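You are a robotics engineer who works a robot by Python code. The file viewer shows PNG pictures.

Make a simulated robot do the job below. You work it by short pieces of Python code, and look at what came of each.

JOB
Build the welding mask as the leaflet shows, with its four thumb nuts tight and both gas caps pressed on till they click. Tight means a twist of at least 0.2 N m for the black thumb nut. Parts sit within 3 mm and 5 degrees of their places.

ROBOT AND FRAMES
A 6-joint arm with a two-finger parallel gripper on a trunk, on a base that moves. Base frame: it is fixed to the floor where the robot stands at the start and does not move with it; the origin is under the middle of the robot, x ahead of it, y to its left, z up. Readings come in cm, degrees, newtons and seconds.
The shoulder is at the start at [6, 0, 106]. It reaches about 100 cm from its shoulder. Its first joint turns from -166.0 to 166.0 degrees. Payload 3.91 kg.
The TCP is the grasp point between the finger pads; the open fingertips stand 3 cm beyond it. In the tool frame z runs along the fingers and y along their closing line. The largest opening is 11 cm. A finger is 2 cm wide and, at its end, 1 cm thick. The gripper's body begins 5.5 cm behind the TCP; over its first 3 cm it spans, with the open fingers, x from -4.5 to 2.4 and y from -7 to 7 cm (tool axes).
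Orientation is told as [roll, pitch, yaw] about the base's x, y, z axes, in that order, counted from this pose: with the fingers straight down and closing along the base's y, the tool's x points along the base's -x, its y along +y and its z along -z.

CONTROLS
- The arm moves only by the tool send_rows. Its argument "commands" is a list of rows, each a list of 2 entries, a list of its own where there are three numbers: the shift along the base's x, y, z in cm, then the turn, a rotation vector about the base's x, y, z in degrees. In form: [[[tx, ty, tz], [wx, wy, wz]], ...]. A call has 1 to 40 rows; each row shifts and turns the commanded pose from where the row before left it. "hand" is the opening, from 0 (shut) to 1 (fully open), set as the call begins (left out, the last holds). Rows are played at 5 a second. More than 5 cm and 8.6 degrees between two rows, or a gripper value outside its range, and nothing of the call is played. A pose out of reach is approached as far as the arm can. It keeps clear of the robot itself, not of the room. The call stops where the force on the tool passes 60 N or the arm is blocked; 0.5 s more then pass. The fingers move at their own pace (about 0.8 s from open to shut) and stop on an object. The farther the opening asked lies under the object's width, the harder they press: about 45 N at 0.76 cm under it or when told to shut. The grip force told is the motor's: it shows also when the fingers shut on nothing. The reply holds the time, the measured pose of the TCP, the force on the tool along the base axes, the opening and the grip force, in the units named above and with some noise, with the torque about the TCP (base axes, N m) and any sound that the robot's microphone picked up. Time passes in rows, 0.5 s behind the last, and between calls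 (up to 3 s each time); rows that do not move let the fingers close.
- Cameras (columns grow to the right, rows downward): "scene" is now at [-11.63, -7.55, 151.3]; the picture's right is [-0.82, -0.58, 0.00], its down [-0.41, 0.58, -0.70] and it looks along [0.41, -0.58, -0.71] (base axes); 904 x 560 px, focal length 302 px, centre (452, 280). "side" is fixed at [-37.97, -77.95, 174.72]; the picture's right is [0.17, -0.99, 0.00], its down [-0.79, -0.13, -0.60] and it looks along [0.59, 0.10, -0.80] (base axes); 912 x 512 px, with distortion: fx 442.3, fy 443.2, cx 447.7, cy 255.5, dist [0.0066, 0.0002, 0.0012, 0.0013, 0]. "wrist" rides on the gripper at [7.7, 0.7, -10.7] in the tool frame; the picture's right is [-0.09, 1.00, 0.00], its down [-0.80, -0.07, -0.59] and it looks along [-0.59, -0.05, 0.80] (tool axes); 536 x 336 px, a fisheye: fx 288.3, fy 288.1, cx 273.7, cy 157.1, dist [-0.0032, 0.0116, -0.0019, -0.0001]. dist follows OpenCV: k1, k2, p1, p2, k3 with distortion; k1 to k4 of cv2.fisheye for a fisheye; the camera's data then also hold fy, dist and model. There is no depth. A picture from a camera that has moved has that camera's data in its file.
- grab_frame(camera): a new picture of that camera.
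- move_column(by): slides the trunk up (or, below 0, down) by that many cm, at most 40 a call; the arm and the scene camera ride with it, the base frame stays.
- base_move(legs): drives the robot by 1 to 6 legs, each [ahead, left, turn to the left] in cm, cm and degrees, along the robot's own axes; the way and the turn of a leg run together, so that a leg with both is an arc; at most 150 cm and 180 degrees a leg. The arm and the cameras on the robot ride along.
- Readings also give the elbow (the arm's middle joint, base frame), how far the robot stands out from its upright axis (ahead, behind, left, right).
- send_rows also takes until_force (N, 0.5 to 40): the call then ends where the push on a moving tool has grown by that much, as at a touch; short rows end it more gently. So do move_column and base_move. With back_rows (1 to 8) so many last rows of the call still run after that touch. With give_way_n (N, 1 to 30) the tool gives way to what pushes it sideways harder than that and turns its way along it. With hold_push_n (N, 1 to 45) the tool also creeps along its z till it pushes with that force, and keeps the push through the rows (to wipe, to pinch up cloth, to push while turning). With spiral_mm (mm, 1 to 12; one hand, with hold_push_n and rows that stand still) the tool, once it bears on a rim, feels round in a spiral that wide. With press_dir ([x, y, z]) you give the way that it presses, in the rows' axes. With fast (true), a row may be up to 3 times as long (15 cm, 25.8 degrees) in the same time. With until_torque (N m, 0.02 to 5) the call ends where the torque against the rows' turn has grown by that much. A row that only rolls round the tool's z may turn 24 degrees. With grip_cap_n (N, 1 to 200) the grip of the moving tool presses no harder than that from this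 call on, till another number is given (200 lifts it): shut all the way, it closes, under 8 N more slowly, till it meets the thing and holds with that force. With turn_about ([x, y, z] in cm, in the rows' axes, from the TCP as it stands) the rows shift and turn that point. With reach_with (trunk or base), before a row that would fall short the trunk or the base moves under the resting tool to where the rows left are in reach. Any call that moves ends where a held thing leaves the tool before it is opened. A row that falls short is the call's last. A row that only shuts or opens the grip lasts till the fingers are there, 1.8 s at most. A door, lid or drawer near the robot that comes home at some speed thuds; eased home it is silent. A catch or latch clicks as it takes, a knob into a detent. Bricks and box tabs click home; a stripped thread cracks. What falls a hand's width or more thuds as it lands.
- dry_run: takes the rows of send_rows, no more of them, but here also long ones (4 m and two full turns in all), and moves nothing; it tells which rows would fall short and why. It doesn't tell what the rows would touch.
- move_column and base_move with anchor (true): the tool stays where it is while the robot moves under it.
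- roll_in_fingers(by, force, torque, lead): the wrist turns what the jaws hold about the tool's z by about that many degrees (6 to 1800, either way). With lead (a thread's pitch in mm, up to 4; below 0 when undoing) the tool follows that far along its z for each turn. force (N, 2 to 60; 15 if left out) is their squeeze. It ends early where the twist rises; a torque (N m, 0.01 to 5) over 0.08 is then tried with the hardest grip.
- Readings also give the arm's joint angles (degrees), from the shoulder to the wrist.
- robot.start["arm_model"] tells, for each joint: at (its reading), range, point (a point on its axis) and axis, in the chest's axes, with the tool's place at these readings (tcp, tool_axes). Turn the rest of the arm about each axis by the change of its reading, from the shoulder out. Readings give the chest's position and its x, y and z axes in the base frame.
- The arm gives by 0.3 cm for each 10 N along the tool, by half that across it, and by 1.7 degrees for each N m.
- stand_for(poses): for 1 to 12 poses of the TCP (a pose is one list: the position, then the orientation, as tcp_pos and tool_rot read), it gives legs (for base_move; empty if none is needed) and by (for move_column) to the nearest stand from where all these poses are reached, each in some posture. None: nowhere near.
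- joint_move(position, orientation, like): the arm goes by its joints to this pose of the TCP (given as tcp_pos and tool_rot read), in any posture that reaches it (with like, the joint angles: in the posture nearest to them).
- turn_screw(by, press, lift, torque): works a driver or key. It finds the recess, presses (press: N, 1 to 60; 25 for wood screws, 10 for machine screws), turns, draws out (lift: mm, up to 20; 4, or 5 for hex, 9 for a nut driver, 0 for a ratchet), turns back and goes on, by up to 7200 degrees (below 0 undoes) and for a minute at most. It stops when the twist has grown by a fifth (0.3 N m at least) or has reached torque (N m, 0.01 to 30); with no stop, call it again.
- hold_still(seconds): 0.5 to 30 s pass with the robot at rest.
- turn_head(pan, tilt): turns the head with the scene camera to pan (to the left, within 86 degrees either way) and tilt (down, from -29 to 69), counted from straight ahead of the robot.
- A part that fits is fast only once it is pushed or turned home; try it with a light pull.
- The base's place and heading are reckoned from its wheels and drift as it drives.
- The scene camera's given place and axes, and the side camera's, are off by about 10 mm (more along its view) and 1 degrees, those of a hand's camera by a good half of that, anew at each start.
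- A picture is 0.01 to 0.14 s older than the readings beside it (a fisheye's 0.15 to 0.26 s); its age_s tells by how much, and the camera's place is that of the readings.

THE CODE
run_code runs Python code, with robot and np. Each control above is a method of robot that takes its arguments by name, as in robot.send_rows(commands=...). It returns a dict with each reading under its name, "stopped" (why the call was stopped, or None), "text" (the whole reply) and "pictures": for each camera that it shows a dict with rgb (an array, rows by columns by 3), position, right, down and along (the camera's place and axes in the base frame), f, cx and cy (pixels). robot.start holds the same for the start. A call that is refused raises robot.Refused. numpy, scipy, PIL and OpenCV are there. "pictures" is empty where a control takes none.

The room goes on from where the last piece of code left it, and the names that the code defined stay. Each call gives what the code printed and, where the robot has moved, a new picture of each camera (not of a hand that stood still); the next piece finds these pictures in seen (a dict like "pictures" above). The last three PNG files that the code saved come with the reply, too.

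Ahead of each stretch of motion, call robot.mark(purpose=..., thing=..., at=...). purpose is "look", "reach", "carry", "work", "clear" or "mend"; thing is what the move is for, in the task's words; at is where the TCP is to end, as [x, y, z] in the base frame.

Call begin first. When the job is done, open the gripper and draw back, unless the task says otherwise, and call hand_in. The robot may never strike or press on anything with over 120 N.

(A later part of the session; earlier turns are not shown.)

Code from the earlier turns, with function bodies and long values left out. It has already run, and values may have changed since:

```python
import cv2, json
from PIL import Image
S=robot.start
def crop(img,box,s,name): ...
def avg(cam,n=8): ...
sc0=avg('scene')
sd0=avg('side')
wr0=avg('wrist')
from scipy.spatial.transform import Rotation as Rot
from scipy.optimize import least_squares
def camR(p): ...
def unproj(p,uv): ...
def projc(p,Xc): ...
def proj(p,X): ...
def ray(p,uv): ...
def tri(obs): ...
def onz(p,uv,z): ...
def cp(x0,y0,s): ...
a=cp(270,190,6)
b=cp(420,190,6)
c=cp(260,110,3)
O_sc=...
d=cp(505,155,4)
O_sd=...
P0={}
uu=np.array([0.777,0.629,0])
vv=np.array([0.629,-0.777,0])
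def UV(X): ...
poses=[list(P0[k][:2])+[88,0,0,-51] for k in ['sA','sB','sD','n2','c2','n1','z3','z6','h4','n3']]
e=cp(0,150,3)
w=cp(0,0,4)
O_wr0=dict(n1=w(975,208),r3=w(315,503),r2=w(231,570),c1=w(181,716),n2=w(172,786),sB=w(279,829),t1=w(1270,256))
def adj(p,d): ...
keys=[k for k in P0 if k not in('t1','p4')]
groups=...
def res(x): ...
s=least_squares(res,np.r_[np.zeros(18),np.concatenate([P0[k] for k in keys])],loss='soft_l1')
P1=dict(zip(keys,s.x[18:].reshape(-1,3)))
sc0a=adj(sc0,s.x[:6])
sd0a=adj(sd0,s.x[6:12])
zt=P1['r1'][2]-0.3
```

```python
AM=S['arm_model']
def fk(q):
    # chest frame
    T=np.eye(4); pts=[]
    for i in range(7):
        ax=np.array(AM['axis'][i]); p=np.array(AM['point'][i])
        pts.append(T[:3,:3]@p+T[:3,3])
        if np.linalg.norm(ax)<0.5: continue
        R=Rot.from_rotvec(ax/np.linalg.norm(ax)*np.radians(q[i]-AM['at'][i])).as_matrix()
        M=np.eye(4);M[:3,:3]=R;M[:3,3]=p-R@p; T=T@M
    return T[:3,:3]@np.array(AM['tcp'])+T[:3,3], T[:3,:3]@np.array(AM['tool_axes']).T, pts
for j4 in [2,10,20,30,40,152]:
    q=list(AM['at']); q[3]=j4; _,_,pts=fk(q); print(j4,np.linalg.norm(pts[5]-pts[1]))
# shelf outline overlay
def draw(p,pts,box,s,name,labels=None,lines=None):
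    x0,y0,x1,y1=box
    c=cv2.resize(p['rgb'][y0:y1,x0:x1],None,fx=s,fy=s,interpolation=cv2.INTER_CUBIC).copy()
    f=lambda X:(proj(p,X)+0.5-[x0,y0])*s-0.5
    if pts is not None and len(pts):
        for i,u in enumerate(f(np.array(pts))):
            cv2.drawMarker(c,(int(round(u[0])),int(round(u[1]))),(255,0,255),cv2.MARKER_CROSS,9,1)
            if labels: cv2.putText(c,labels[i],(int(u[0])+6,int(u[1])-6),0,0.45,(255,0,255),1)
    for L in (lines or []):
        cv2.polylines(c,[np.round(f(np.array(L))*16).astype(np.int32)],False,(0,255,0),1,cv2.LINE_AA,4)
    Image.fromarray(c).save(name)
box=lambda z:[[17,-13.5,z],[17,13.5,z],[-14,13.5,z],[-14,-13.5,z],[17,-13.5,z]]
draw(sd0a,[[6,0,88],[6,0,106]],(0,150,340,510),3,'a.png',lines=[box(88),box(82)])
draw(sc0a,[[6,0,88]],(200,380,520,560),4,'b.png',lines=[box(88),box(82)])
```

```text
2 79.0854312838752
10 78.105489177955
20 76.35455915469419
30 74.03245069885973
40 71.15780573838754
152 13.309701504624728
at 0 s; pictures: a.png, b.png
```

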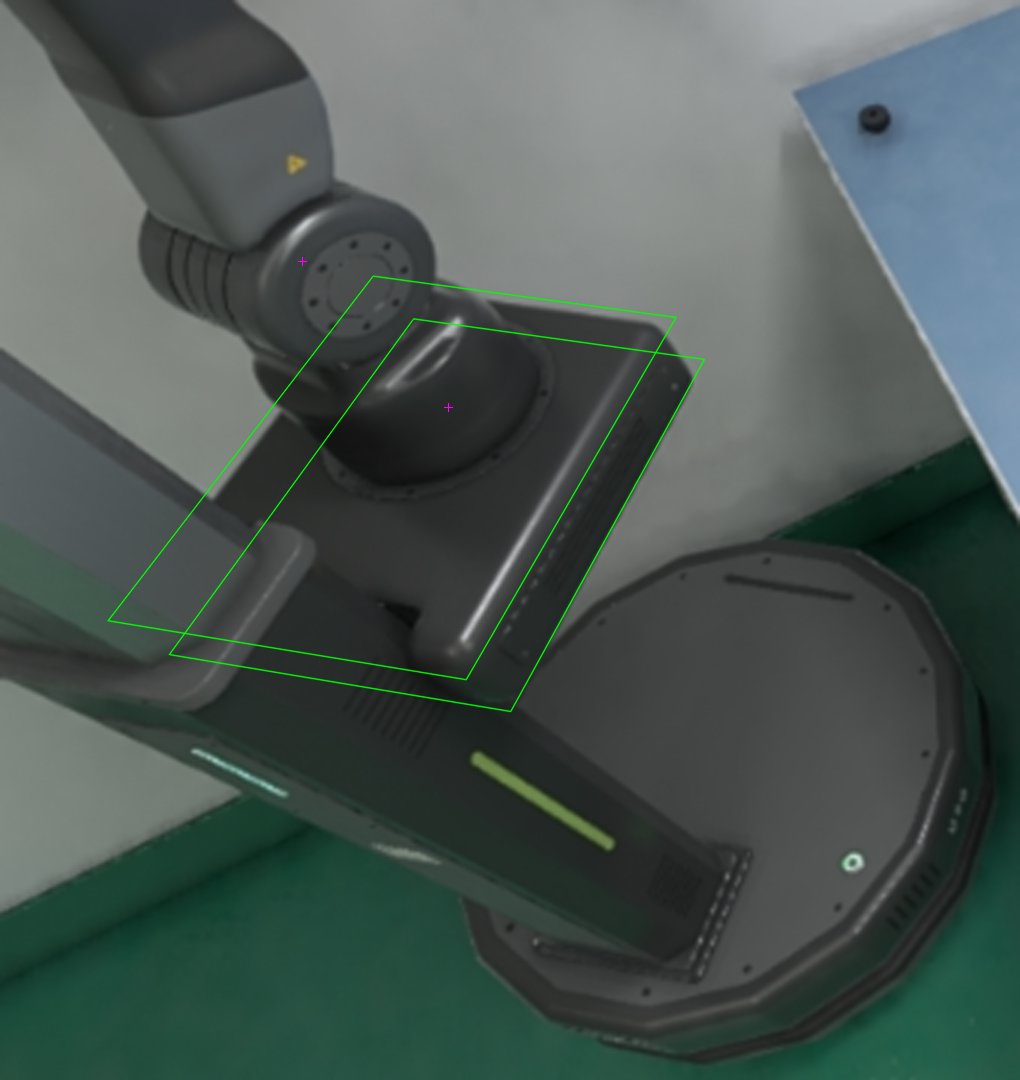

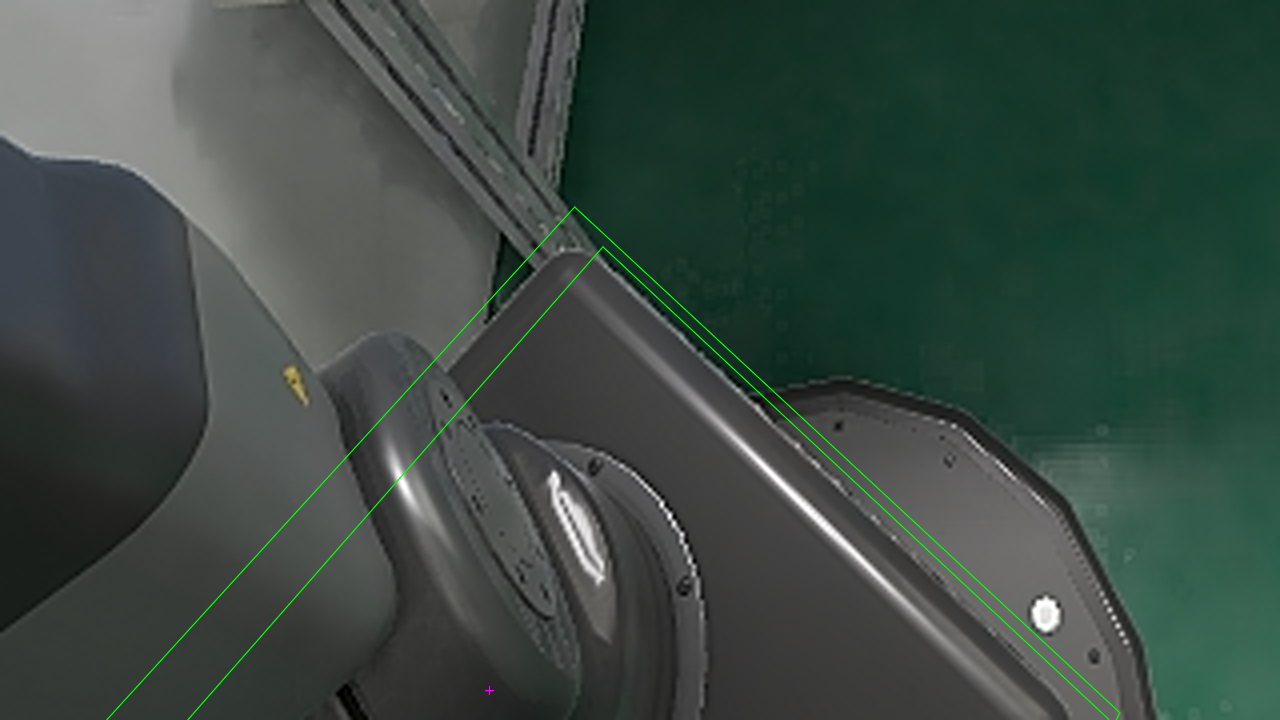

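```python
robot.mark(purpose="reach",thing="stand at the mask bench",at=[18.4,-54.2,114])
r=robot.base_move(legs=[[0,0,-53.6],[18.7,-6,0]])
print(r['text'])
r=robot.turn_head(pan=-18,tilt=50)
print(r['text'])
```

```text
time: 4.3
tcp_pos: [17.54, -61.16, 113.86]
tool_rot: [0.0, 0.2, -54.2]
ft_force: [-0.1, 1.0, 0.1]
moment: [-0.02, 0.06, 0.0]
finger_gap: 11.0
grip_force: 0.0
joint angles: [14.0, 12.5, 0.0, 93.4, 0.0, 74.1, -14.0]
elbow: [10.94, -28.16, 149.03]
trunk travel left (down, up): [-47.5, 6.5]
robot x, y, heading: [5.9, -18.96, -54.3]
stands out: [47.2, 28.0, 28.0, 28.0]
chest position: [5.96, -19.04, 106.1]
chest axes: [[0.5855, -0.8106, -0.0006], [0.8106, 0.5855, 0.0004], [0.0, -0.0007, 1.0]]
head pan, tilt: [-54.7, 45.1]
time: 5.7
tcp_pos: [17.53, -61.15, 113.88]
tool_rot: [0.0, 0.2, -54.2]
ft_force: [0.5, -0.1, 0.9]
moment: [-0.02, 0.04, -0.02]
finger_gap: 11.0
grip_force: 0.1
joint angles: [14.0, 12.5, 0.0, 93.4, 0.0, 74.1, -14.0]
elbow: [10.94, -28.16, 149.03]
trunk travel left (down, up): [-47.5, 6.5]
robot x, y, heading: [5.91, -18.98, -54.3]
stands out: [47.1, 28.0, 28.0, 28.0]
chest position: [5.96, -19.03, 106.1]
chest axes: [[0.5855, -0.8107, -0.0004], [0.8107, 0.5855, 0.0003], [0.0, -0.0005, 1.0]]
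head pan, tilt: [-18.1, 50.0]
at 6 s; pictures: scene, wrist, side
```

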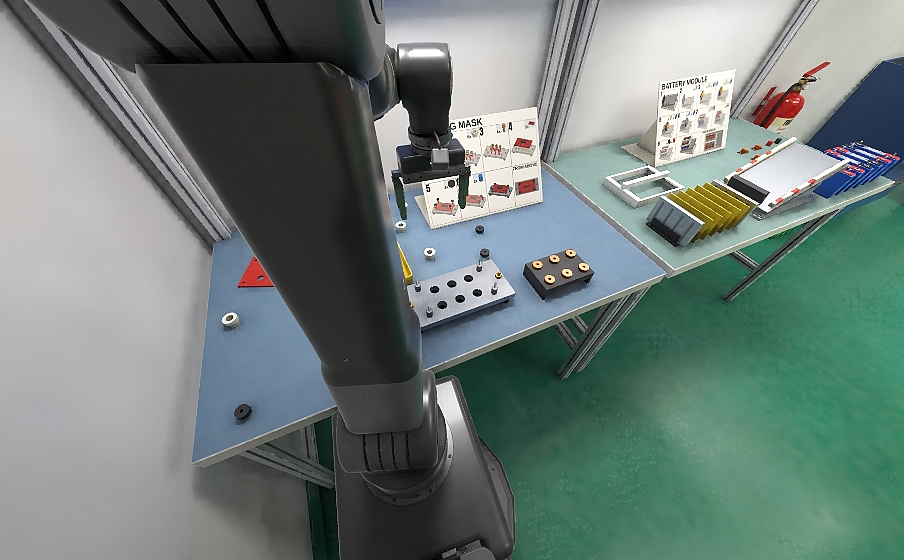

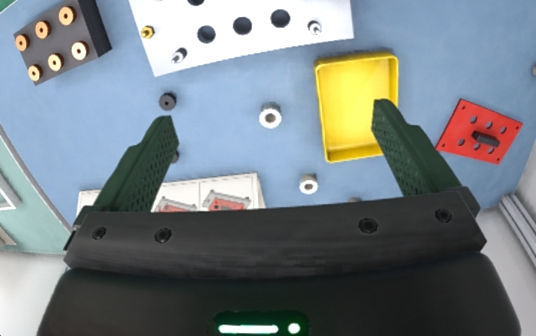

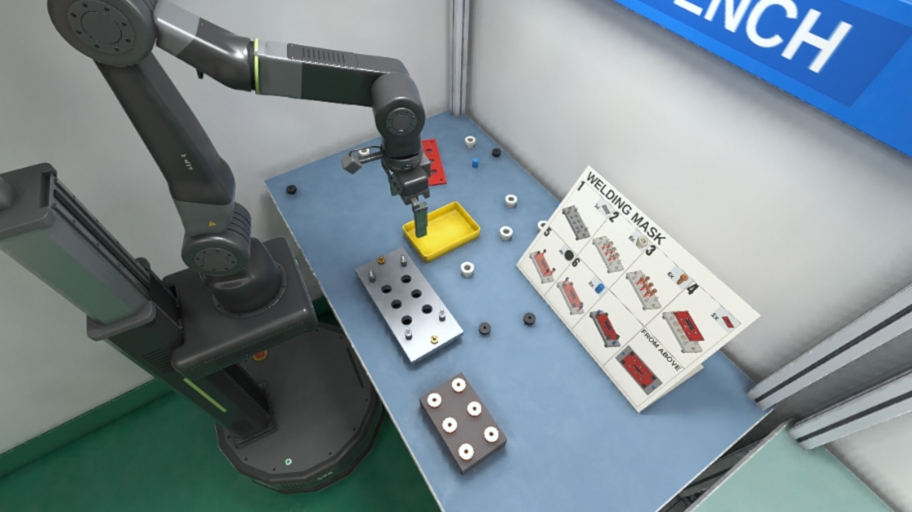

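```python
last=r
def Rtool(rpy): return Rot.from_euler('xyz',rpy,degrees=True).as_matrix()@np.diag([-1,1,-1.])
V={}
def snap(name,cam='wrist',n=6):
    ims=[];ps=[]
    for i in range(n):
        rr=robot.grab_frame(camera=cam); p=rr['pictures'][cam]; ims.append(p['rgb'].astype(np.float32)); ps.append(p)
    q=dict(p); q['rgb']=np.clip(np.mean(ims,0)+0.5,0,255).astype(np.uint8)
    for k in ['position','right','down','along']: q[k]=np.mean([x[k] for x in ps],0)
    q['tcp']=np.array(last['tcp_pos']); q['rot']=np.array(last['tool_rot']); q['gap']=last['finger_gap']; q['q']=last['joint angles']
    V[name]=q; return q
print(robot.grab_frame(camera='wrist').keys())
w1=snap('w1'); sc1=snap('sc1','scene'); sd1=snap('sd1','side')
for p,t,ro in [(wr0,S['tcp_pos'],S['tool_rot']),(w1,w1['tcp'],w1['rot'])]:
    R=Rtool(ro); print(R.T@(p['position']-t), np.round(R.T@camR(p),4).tolist())
print([robot.grab_frame(camera='wrist')['pictures']['wrist']['position'] for i in range(3)])
crop(w1['rgb'],(0,0,280,210),5,'a.png')
crop(w1['rgb'],(256,0,536,210),5,'b.png')
crop(sc1['rgb'],(390,200,610,340),6,'c.png')
```

```text
dict_keys(['stopped', 'text', 'taken', 'pictures'])
[  7.75   0.63 -10.86] [[-0.0867, -0.801, -0.5924], [0.9962, -0.0704, -0.0505], [-0.0013, -0.5945, 0.8041]]
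[  7.78   0.59 -10.81] [[-0.0873, -0.7995, -0.5943], [0.9962, -0.0704, -0.0517], [-0.0006, -0.5965, 0.8026]]
[array([ 13.48, -54.52, 124.72]), array([ 13.48, -54.52, 124.72]), array([ 13.48, -54.52, 124.72])]
at 6 s; pictures: a.png, b.png, c.png
```

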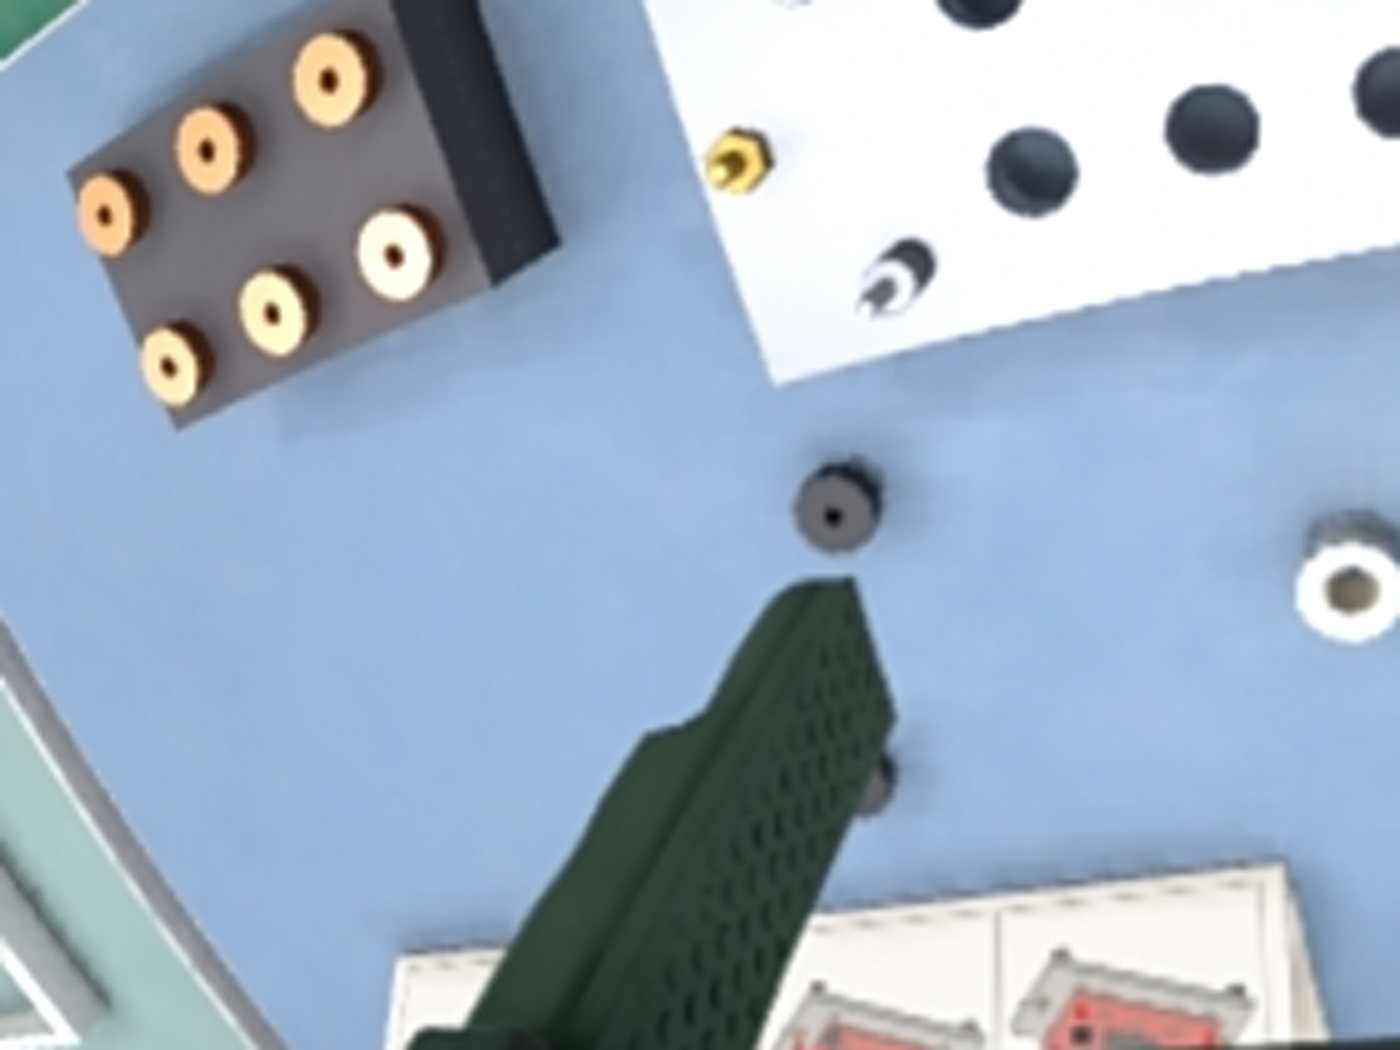

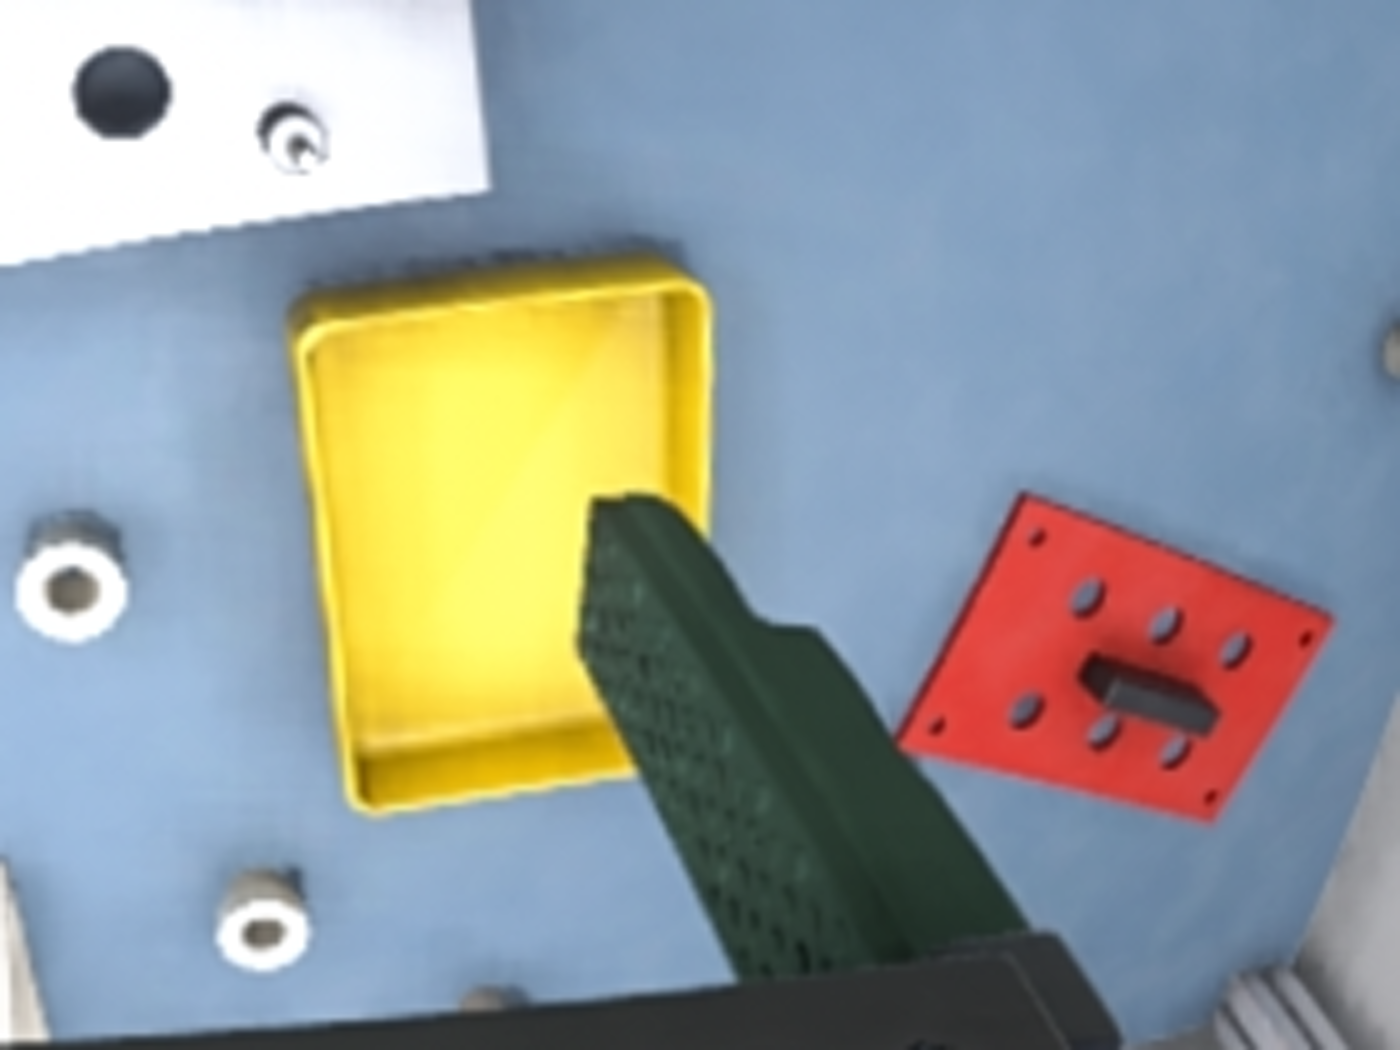

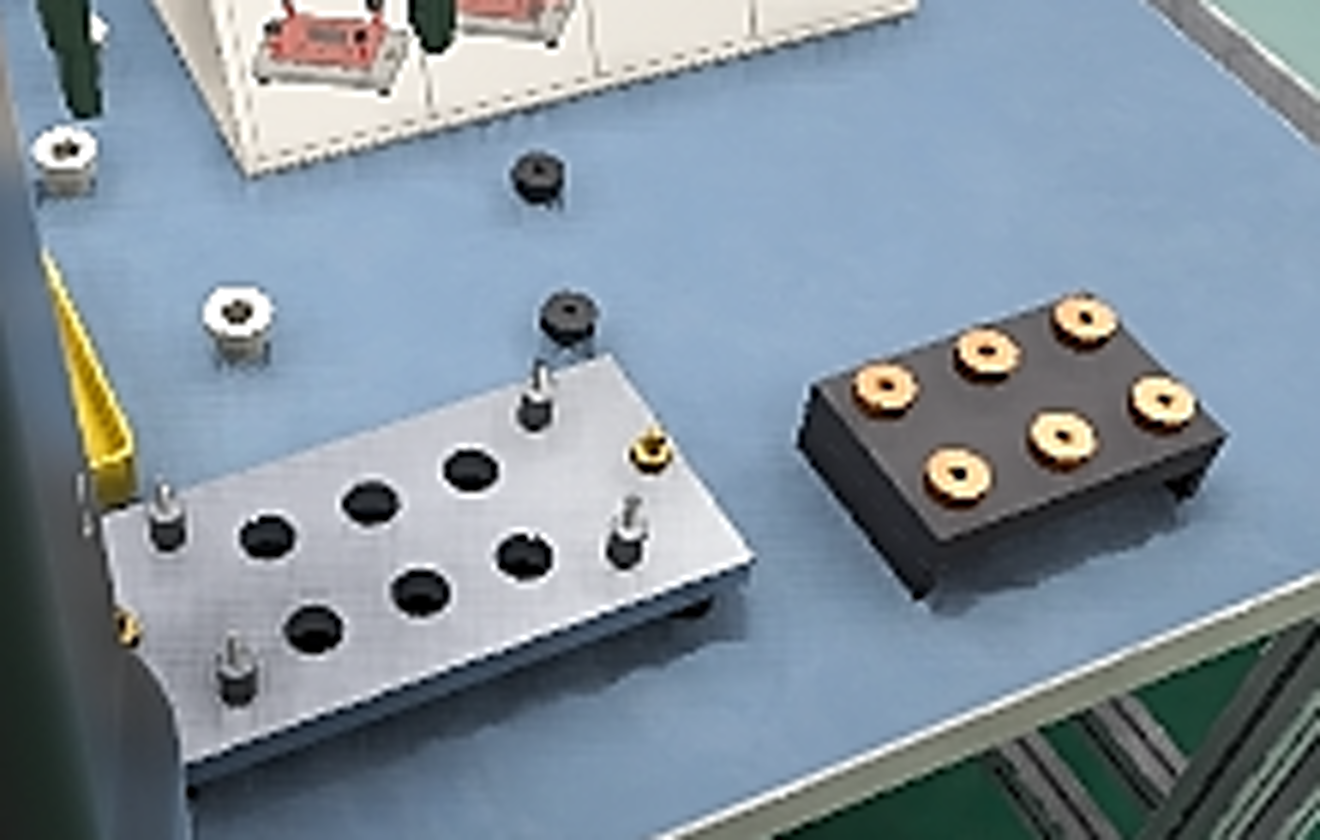

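```python
from scipy.ndimage import map_coordinates
from scipy.spatial.transform import Slerp
YAW0=-53.6
RW=Rot.from_euler('z',YAW0,degrees=True).as_matrix()
toW=lambda X:np.array(X,float)@RW
toB=lambda X:np.array(X,float)@RW.T
def RT(yaw=0,lean=0):
    # yaw relative to the bench; lean>0: fingers point away from the camera side (outward)
    return Rot.from_euler('z',YAW0+yaw,degrees=True).as_matrix()@Rot.from_euler('y',-lean,degrees=True).as_matrix()@np.diag([-1,1,-1.])
def show(r):
    t=toW(r['tcp_pos']); ro=r['tool_rot']
    extra=[l for l in r['text'].split('\n') if not l.startswith(('time','tcp_pos','tool_rot','ft_force','moment','finger_gap','grip_force','joint angles','elbow','trunk travel','robot x','stands out','chest','head pan'))]
    print('t',r.get('time'),'W',t,'rot',np.array([ro[0],ro[1],ro[2]-YAW0]),'F',toW(r['ft_force']),'M',toW(r['moment']),'gap',r['finger_gap'],'grip',r['grip_force'],'q',r['joint angles'],'trunk',r['trunk travel left (down, up)'][1],'| stop:',r['stopped'],extra)
def path_rows(wps,p0=None,R0=None,vmax=4.5,wmax=8.0,blend=4.0,acc=1.5,vend=0.6):
    # wps: list of (posW, R or None)
    p0=np.array(last['tcp_pos']) if p0 is None else p0; R0=Rtool(last['tool_rot']) if R0 is None else R0
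    Ps=[p0];Rs=[R0]
    for p,R in wps: Ps.append(toB(p)); Rs.append(Rs[-1] if R is None else R)
    n=len(Ps)-1; L=[np.linalg.norm(Ps[i+1]-Ps[i]) for i in range(n)]
    sl=Slerp(np.arange(n+1),Rot.from_matrix(np.array(Rs)))
    lin=lambda t:Ps[min(int(t),n-1)]+(t-min(int(t),n-1))*(Ps[min(int(t),n-1)+1]-Ps[min(int(t),n-1)])
    ts=np.linspace(0,n,200*n+1); X=np.array([lin(t) for t in ts])
    for i in range(1,n):
        b=min(blend,0.5*L[i-1],0.5*L[i])
        if b<1e-3: continue
        ta=i-b/L[i-1]; tb=i+b/L[i]; m=(ts>=ta)&(ts<=tb); tt=ts[m]
        s=np.where(tt<i,0.5*(tt-ta)/(i-ta),0.5+0.5*(tt-i)/(tb-i))[:,None]
        X[m]=(1-s)**2*lin(ta)+2*s*(1-s)*Ps[i]+s*s*lin(tb)
    Q=sl(ts); dr=np.degrees((Q[1:]*Q[:-1].inv()).magnitude())
    ds=np.maximum(np.linalg.norm(np.diff(X,axis=0),axis=1),dr*vmax/wmax); s=np.r_[0,np.cumsum(ds+1e-9)]
    for N in range(1,400):
        k=np.arange(N); v=np.minimum(np.minimum(acc*(k+1),vend+acc*(N-1-k)),vmax)
        if v.sum()>=s[-1]: break
    sk=np.r_[0,np.cumsum(v)]*s[-1]/v.sum(); tk=np.clip(np.interp(sk,s,ts),0,n)
    Xk=np.c_[[np.interp(tk,ts,X[:,j]) for j in range(3)]].T; Qk=sl(tk)
    return [[(Xk[i+1]-Xk[i]).tolist(),np.degrees((Qk[i+1]*Qk[i].inv()).as_rotvec()).tolist()] for i in range(N)]
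def send(rows,quiet=False,**kw):
    global last
    for i in range(0,len(rows),40):
        last=robot.send_rows(commands=rows[i:i+40],**kw)
        if last['stopped']: break
    if not quiet: show(last)
    return last
def go(wps,vmax=4.5,blend=4.0,acc=1.5,vend=0.6,**kw): return send(path_rows(wps,vmax=vmax,blend=blend,acc=acc,vend=vend),**kw)
Z=[[0,0,0],[0,0,0]]
def mark(purpose,thing,pW): robot.mark(purpose=purpose,thing=thing,at=[round(float(x),1) for x in toB(pW)])
def here(): return toW(last['tcp_pos'])
def circ(c,r,n=48,a0=0,a1=360):
    a=np.radians(np.linspace(a0,a1,n)); return np.c_[c[0]+r*np.cos(a),c[1]+r*np.sin(a),np.full(n,c[2])]
def onzN(p,uv,z):
    d=unproj(p,uv)@camR(p).T; o=np.array(p['position']); return o+d*((z-o[2])/d[:,2])[:,None]
def fitc(p,cW,r,sign,band=0.35,chan=None,arcs=None,it=2,rfix=None,n=72,thr=6):
    # edge of a level circle (W frame). sign=+1: inside is brighter. angles in W.
    img=p['rgb'].astype(np.float32); g=img.mean(2) if chan is None else img@np.array(chan,np.float32)
    c=np.array(cW,float)
    ang=np.radians(np.arange(n)*360/n) if arcs is None else np.concatenate([np.radians(np.arange(a,b,360/n)) for a,b in arcs])
    for _ in range(it):
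        rs=np.linspace(r-band,r+band,41); E=[]
        for a in ang:
            Xw=c+np.outer(rs,[np.cos(a),np.sin(a),0]); uv=proj(p,toB(Xw))
            if uv.min()<1 or uv[:,0].max()>g.shape[1]-2 or uv[:,1].max()>g.shape[0]-2: continue
            v=map_coordinates(g,[uv[:,1],uv[:,0]],order=1); dv=-sign*np.convolve(np.gradient(v),np.ones(5)/5,'same')
            i=np.argmax(dv)
            if i<2 or i>38: continue
            lo=i;hi=i
            while lo>0 and dv[lo-1]>0.3*dv[i]: lo-=1
            while hi<40 and dv[hi+1]>0.3*dv[i]: hi+=1
            if dv[lo:hi+1].sum()<thr: continue
            ww=dv[lo:hi+1]-0.3*dv[i]; rr=(ww*rs[lo:hi+1]).sum()/ww.sum(); E.append(c[:2]+rr*np.array([np.cos(a),np.sin(a)]))
        if len(E)<8: return None
        E=np.array(E)
        f=lambda x:np.linalg.norm(E-x[:2],axis=1)-(x[2] if rfix is None else rfix)
        s=least_squares(f,[c[0],c[1],r],loss='cauchy',f_scale=0.03); c[:2]=s.x[:2]; r=s.x[2] if rfix is None else rfix; band=max(band*0.7,0.2)
    e=f(s.x)
    return dict(c=c,r=r,uv=proj(p,toB(c))[0],rms=float(np.median(abs(e))),n=len(E),E=np.c_[E,np.full(len(E),c[2])])
PW={k:toW(v) for k,v in P1.items()}
a=cp(0,0,5); b=cp(256,0,5)
O_w1=dict(z1=a(395,256),z2=a(273,313),z3=a(169,367),z4=a(329,80),z5=a(207,150),z6=a(105,215),h3=a(1032,171),h2=a(1212,129),h1=b(122,92),n4=a(833,516),sF=b(71,591),sE=b(262,932),
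 r3=b(1036,538),r4=b(1305,638),r1=b(1210,797),r2=b(937,725),p1=b(491,190),p2=a(777,385))
for k in O_w1: print(k,PW[k],toW(onz(w1,O_w1[k],PW[k][2]))-PW[k])
for k,rr,sg in [('sF',1.45,1),('sF',0.7,-1),('h1',1.15,-1),('h2',1.15,-1),('h3',1.15,-1),('z1',1.5,1),('z4',1.5,1),('n4',1.2,-1),('sE',1.45,1)]:
    f=fitc(w1,toW(onz(w1,O_w1[k],PW[k][2])),rr,sg); print(k,f['c'],round(f['r'],3),round(f['rms'],3),f['n'])
print(here(), toW(last['chest position']))
```

```text
z1 [ 56.44 -49.66  89.94] [-0.18  0.21  0.  ]
z2 [ 56.93 -55.14  89.94] [-0.23  0.28  0.  ]
z3 [ 57.41 -60.57  89.94] [-0.24  0.26  0.  ]
z4 [ 50.85 -50.2   89.94] [-0.13  0.24  0.  ]
z5 [ 51.35 -55.65  89.94] [-0.17  0.26  0.  ]
z6 [ 51.85 -61.11  89.94] [-0.18  0.32  0.  ]
h3 [ 58.51 -30.68  88.48] [-0.17 -0.07  0.  ]
h2 [ 58.09 -25.87  88.48] [-0.17 -0.18  0.  ]
h1 [ 57.63 -21.07  88.48] [-0.13 -0.21  0.  ]
n4 [ 68.46 -39.58  86.14] [-0.24 -0.16  0.  ]
sF [ 72.65 -23.8   86.85] [-0.28 -0.31  0.  ]
sE [ 87.06 -18.29  86.84] [-0.43 -0.51  0.  ]
r3 [73.58 10.6  84.87] [-0.11 -0.6   0.  ]
r4 [78.44 27.28 84.86] [-0.06 -0.74  0.  ]
r1 [86.45 24.81 84.86] [-0.03 -0.66  0.  ]
r2 [81.64  8.2  84.86] [-0.3  -0.64  0.  ]
p1 [ 60.52 -11.9   88.48] [ 0.04 -0.16  0.  ]
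p2 [ 63.15 -39.21  88.47] [-0.16  0.01  0.  ]
sF [ 72.44 -24.11  86.85] 1.658 0.018 72
sF [ 72.36 -24.07  86.85] 0.776 0.012 72
h1 [ 57.52 -21.29  88.48] 1.185 0.009 72
h2 [ 57.94 -26.03  88.48] 1.177 0.011 72
h3 [ 58.38 -30.76  88.48] 1.189 0.011 72
z1 [ 56.25 -49.49  89.94] 1.319 0.013 72
z4 [ 50.74 -49.97  89.94] 1.31 0.011 72
n4 [ 68.05 -39.57  86.14] 1.471 0.04 72
sE [ 86.81 -18.75  86.84] 1.651 0.028 72
[ 59.62 -22.18 113.88] [ 18.85  -6.5  106.1 ]
at 6 s; pictures: none, as the robot has not moved
```

```python
mark("reach","white sleeve 1",[72.4,-24.1,88.7])
go([([72.4,-24.1,99],RT(0)),([72.4,-24.1,94.5],None)],hand=0.45)
w2=snap('w2'); R=Rtool(w2['rot']); print(R.T@(w2['position']-w2['tcp']), np.round(R.T@camR(w2),4).tolist())
crop(w2['rgb'],(140,0,420,240),5,'a.png')
```

```text
t 8.3 W [ 72.55 -24.21  94.39] rot [-0.1 -0.2 -0.1] F [0.04 0.22 0.5 ] M [ 0.03  0.01 -0.01] gap 4.93 grip 0.1 q [12.5, 42.1, 0.0, 86.2, 0.0, 51.4, -13.0] trunk 6.5 | stop: None ["joints allow a turn about the tool's z of: [180.0, -160.0]"]
[  7.76   0.71 -10.96] [[-0.0865, -0.8017, -0.5914], [0.9962, -0.0711, -0.0493], [-0.0026, -0.5934, 0.8049]]
at 8 s; pictures: scene, wrist, side, a.png
```

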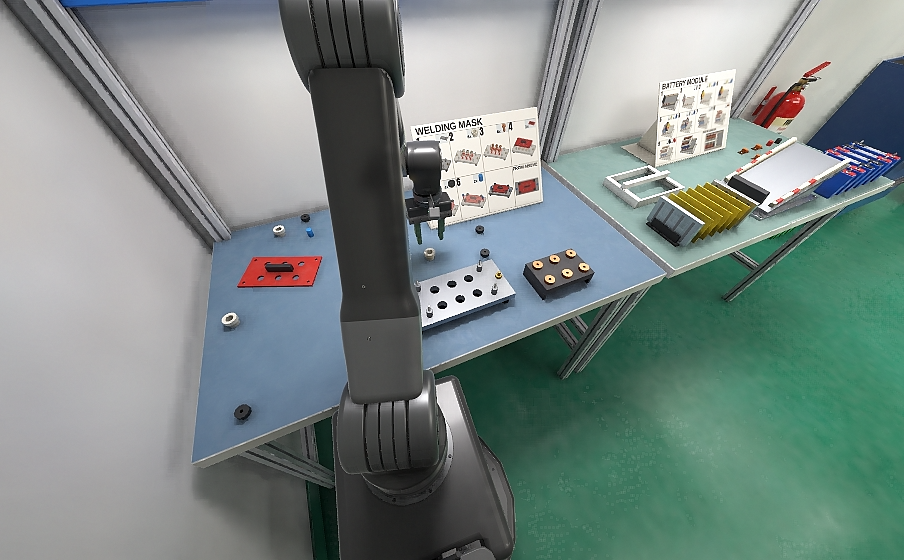

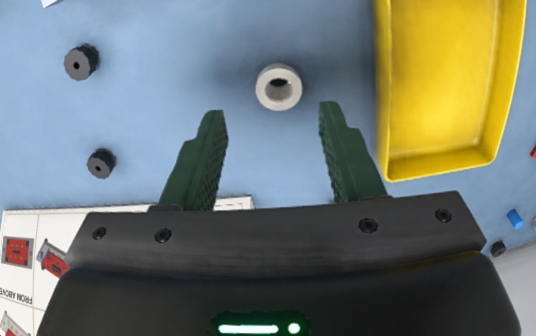

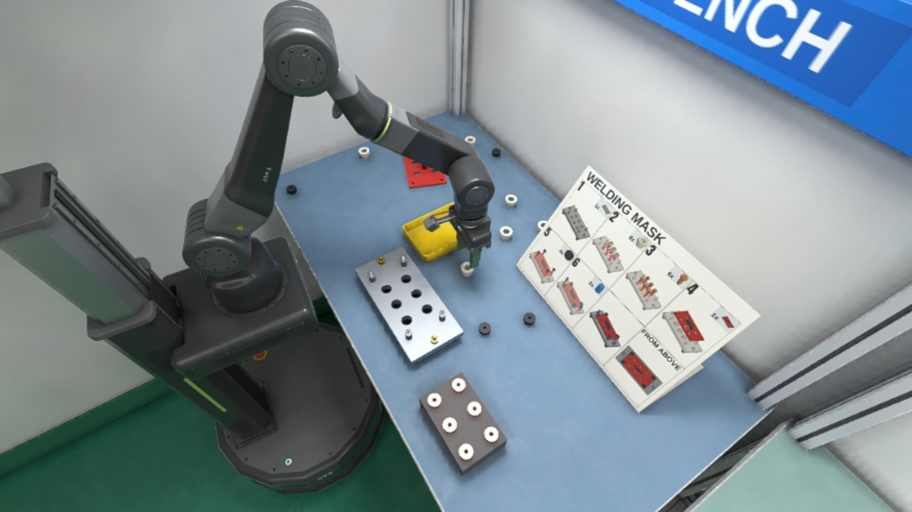

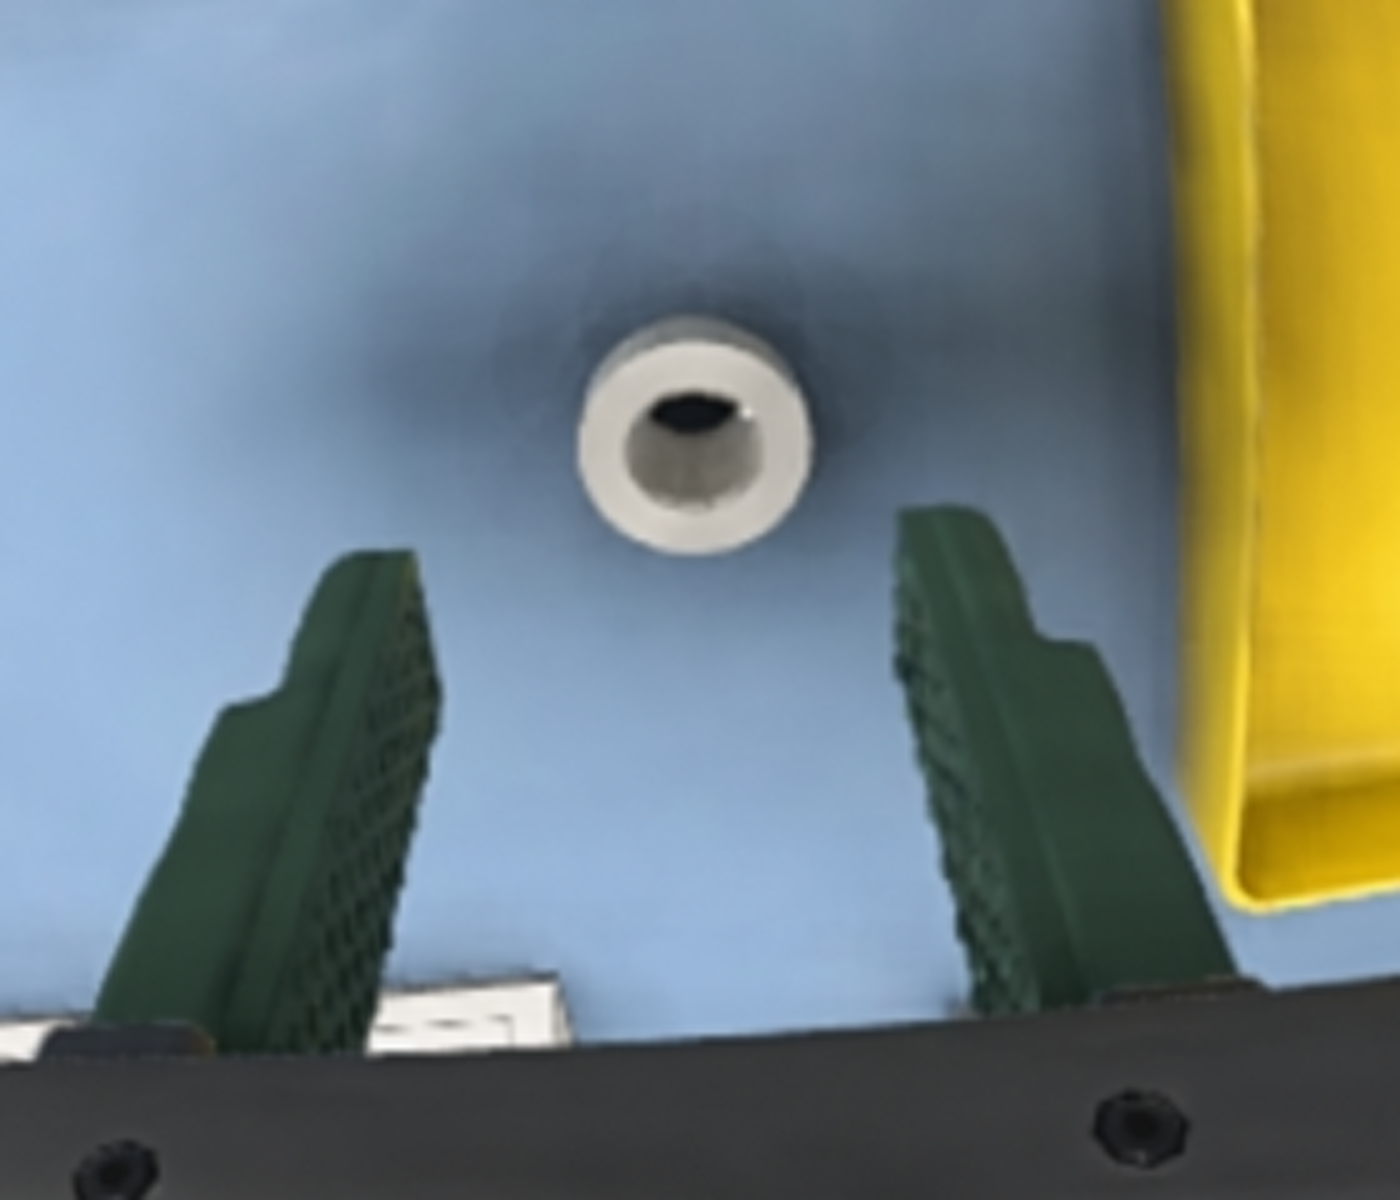

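```python
rr=robot.hold_still(seconds=0.5); show(rr); last=rr
p=robot.grab_frame(camera='wrist')['pictures']['wrist']; R=Rtool(rr['tool_rot']); print(p['position'],w2['position'],R.T@(p['position']-rr['tcp_pos']))
c2=cp(140,0,5)
FT=[([1,-5.5,3],a(853,577)),([-1,-5.5,3],a(897,717)),([1,5.5,3],b(593,500)),([-1,5.5,3],b(577,645)),
    ([1,-2.47,3],c2(415,550)),([-1,-2.47,3],c2(441,693)),([1,2.47,3],c2(900,511)),([-1,2.47,3],c2(895,665))]
Rm=Rtool(S['tool_rot']).T@camR(wr0); tm=np.array([7.75,0.65,-10.85])
def ftres(x):
    Rc=Rm@Rot.from_rotvec(np.radians(x[3:6])).as_matrix(); t=tm+x[:3]
    return np.concatenate([(projc(w1,(np.array(X)*[x[6],1,1]-t)@Rc)[0]-uv) for X,uv in FT])
print(ftres([0,0,0,0,0,0,1]))
s=least_squares(lambda x:np.r_[ftres(x)/0.5,x[:6]/0.6,(x[6]-1)/0.1],[0,0,0,0,0,0,1]); print(s.x,ftres(s.x))
for z in [86.0,86.4,86.8]:
    f1=fitc(w1,[72.4,-24.1,z],1.62,1); f2=fitc(w2,toW(onz(w2,c2(696,446),z)),1.62,1); f3=fitc(w2,f2['c'],0.85,-1)
    print(z,f1['c'],f1['r'],f2['c'],f2['r'],f2['rms'],f3['c'],f3['r'])
crop(w2['rgb'],(30,0,150,200),7,'a.png')
crop(w2['rgb'],(0,200,120,320),8,'b.png')
```

```text
t 8.8 W [ 72.55 -24.23  94.38] rot [-0.1 -0.2 -0.1] F [0.81 0.77 0.9 ] M [0.01 0.   0.01] gap 4.93 grip 0.2 q [12.5, 42.1, 0.0, 86.2, 0.0, 51.4, -13.0] trunk 6.5 | stop: None ['mean force: [-0.42, -0.12, -0.35]']
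[ 19.53 -66.06 105.3 ] [ 19.53 -66.05 105.32] [  7.75   0.71 -10.95]
[ 4.73 -0.36  4.59  0.93 -1.46 -0.44 -1.29  1.64  4.19 -0.63  4.92  1.55 -1.11 -0.05  0.1   0.81]
[-0.29  0.05  0.52 -0.12  0.15 -0.11  0.92] [-0.29  0.12 -0.71 -0.16  0.25 -0.12  0.37  0.38  0.67 -0.28  1.22  0.35 -1.3   0.21 -0.19 -0.48]
86.0 [ 72.88 -24.17  86.  ] 1.6915187199209207 [ 73.03 -23.84  86.  ] 1.68732557172017 0.007089614047215642 [ 73.05 -23.87  86.  ] 0.9476284674139935
86.4 [ 72.68 -24.14  86.4 ] 1.676821003431812 [ 72.86 -23.83  86.4 ] 1.6530125439198287 0.007611404376766773 [ 72.87 -23.87  86.4 ] 0.9277366728874629
86.8 [ 72.46 -24.11  86.8 ] 1.6597688483769122 [ 72.69 -23.83  86.8 ] 1.6181578845505904 0.0075700956055279045 [ 72.7  -23.86  86.8 ] 0.9077246814162157
at 9 s; pictures: scene, wrist, side, a.png, b.png
```

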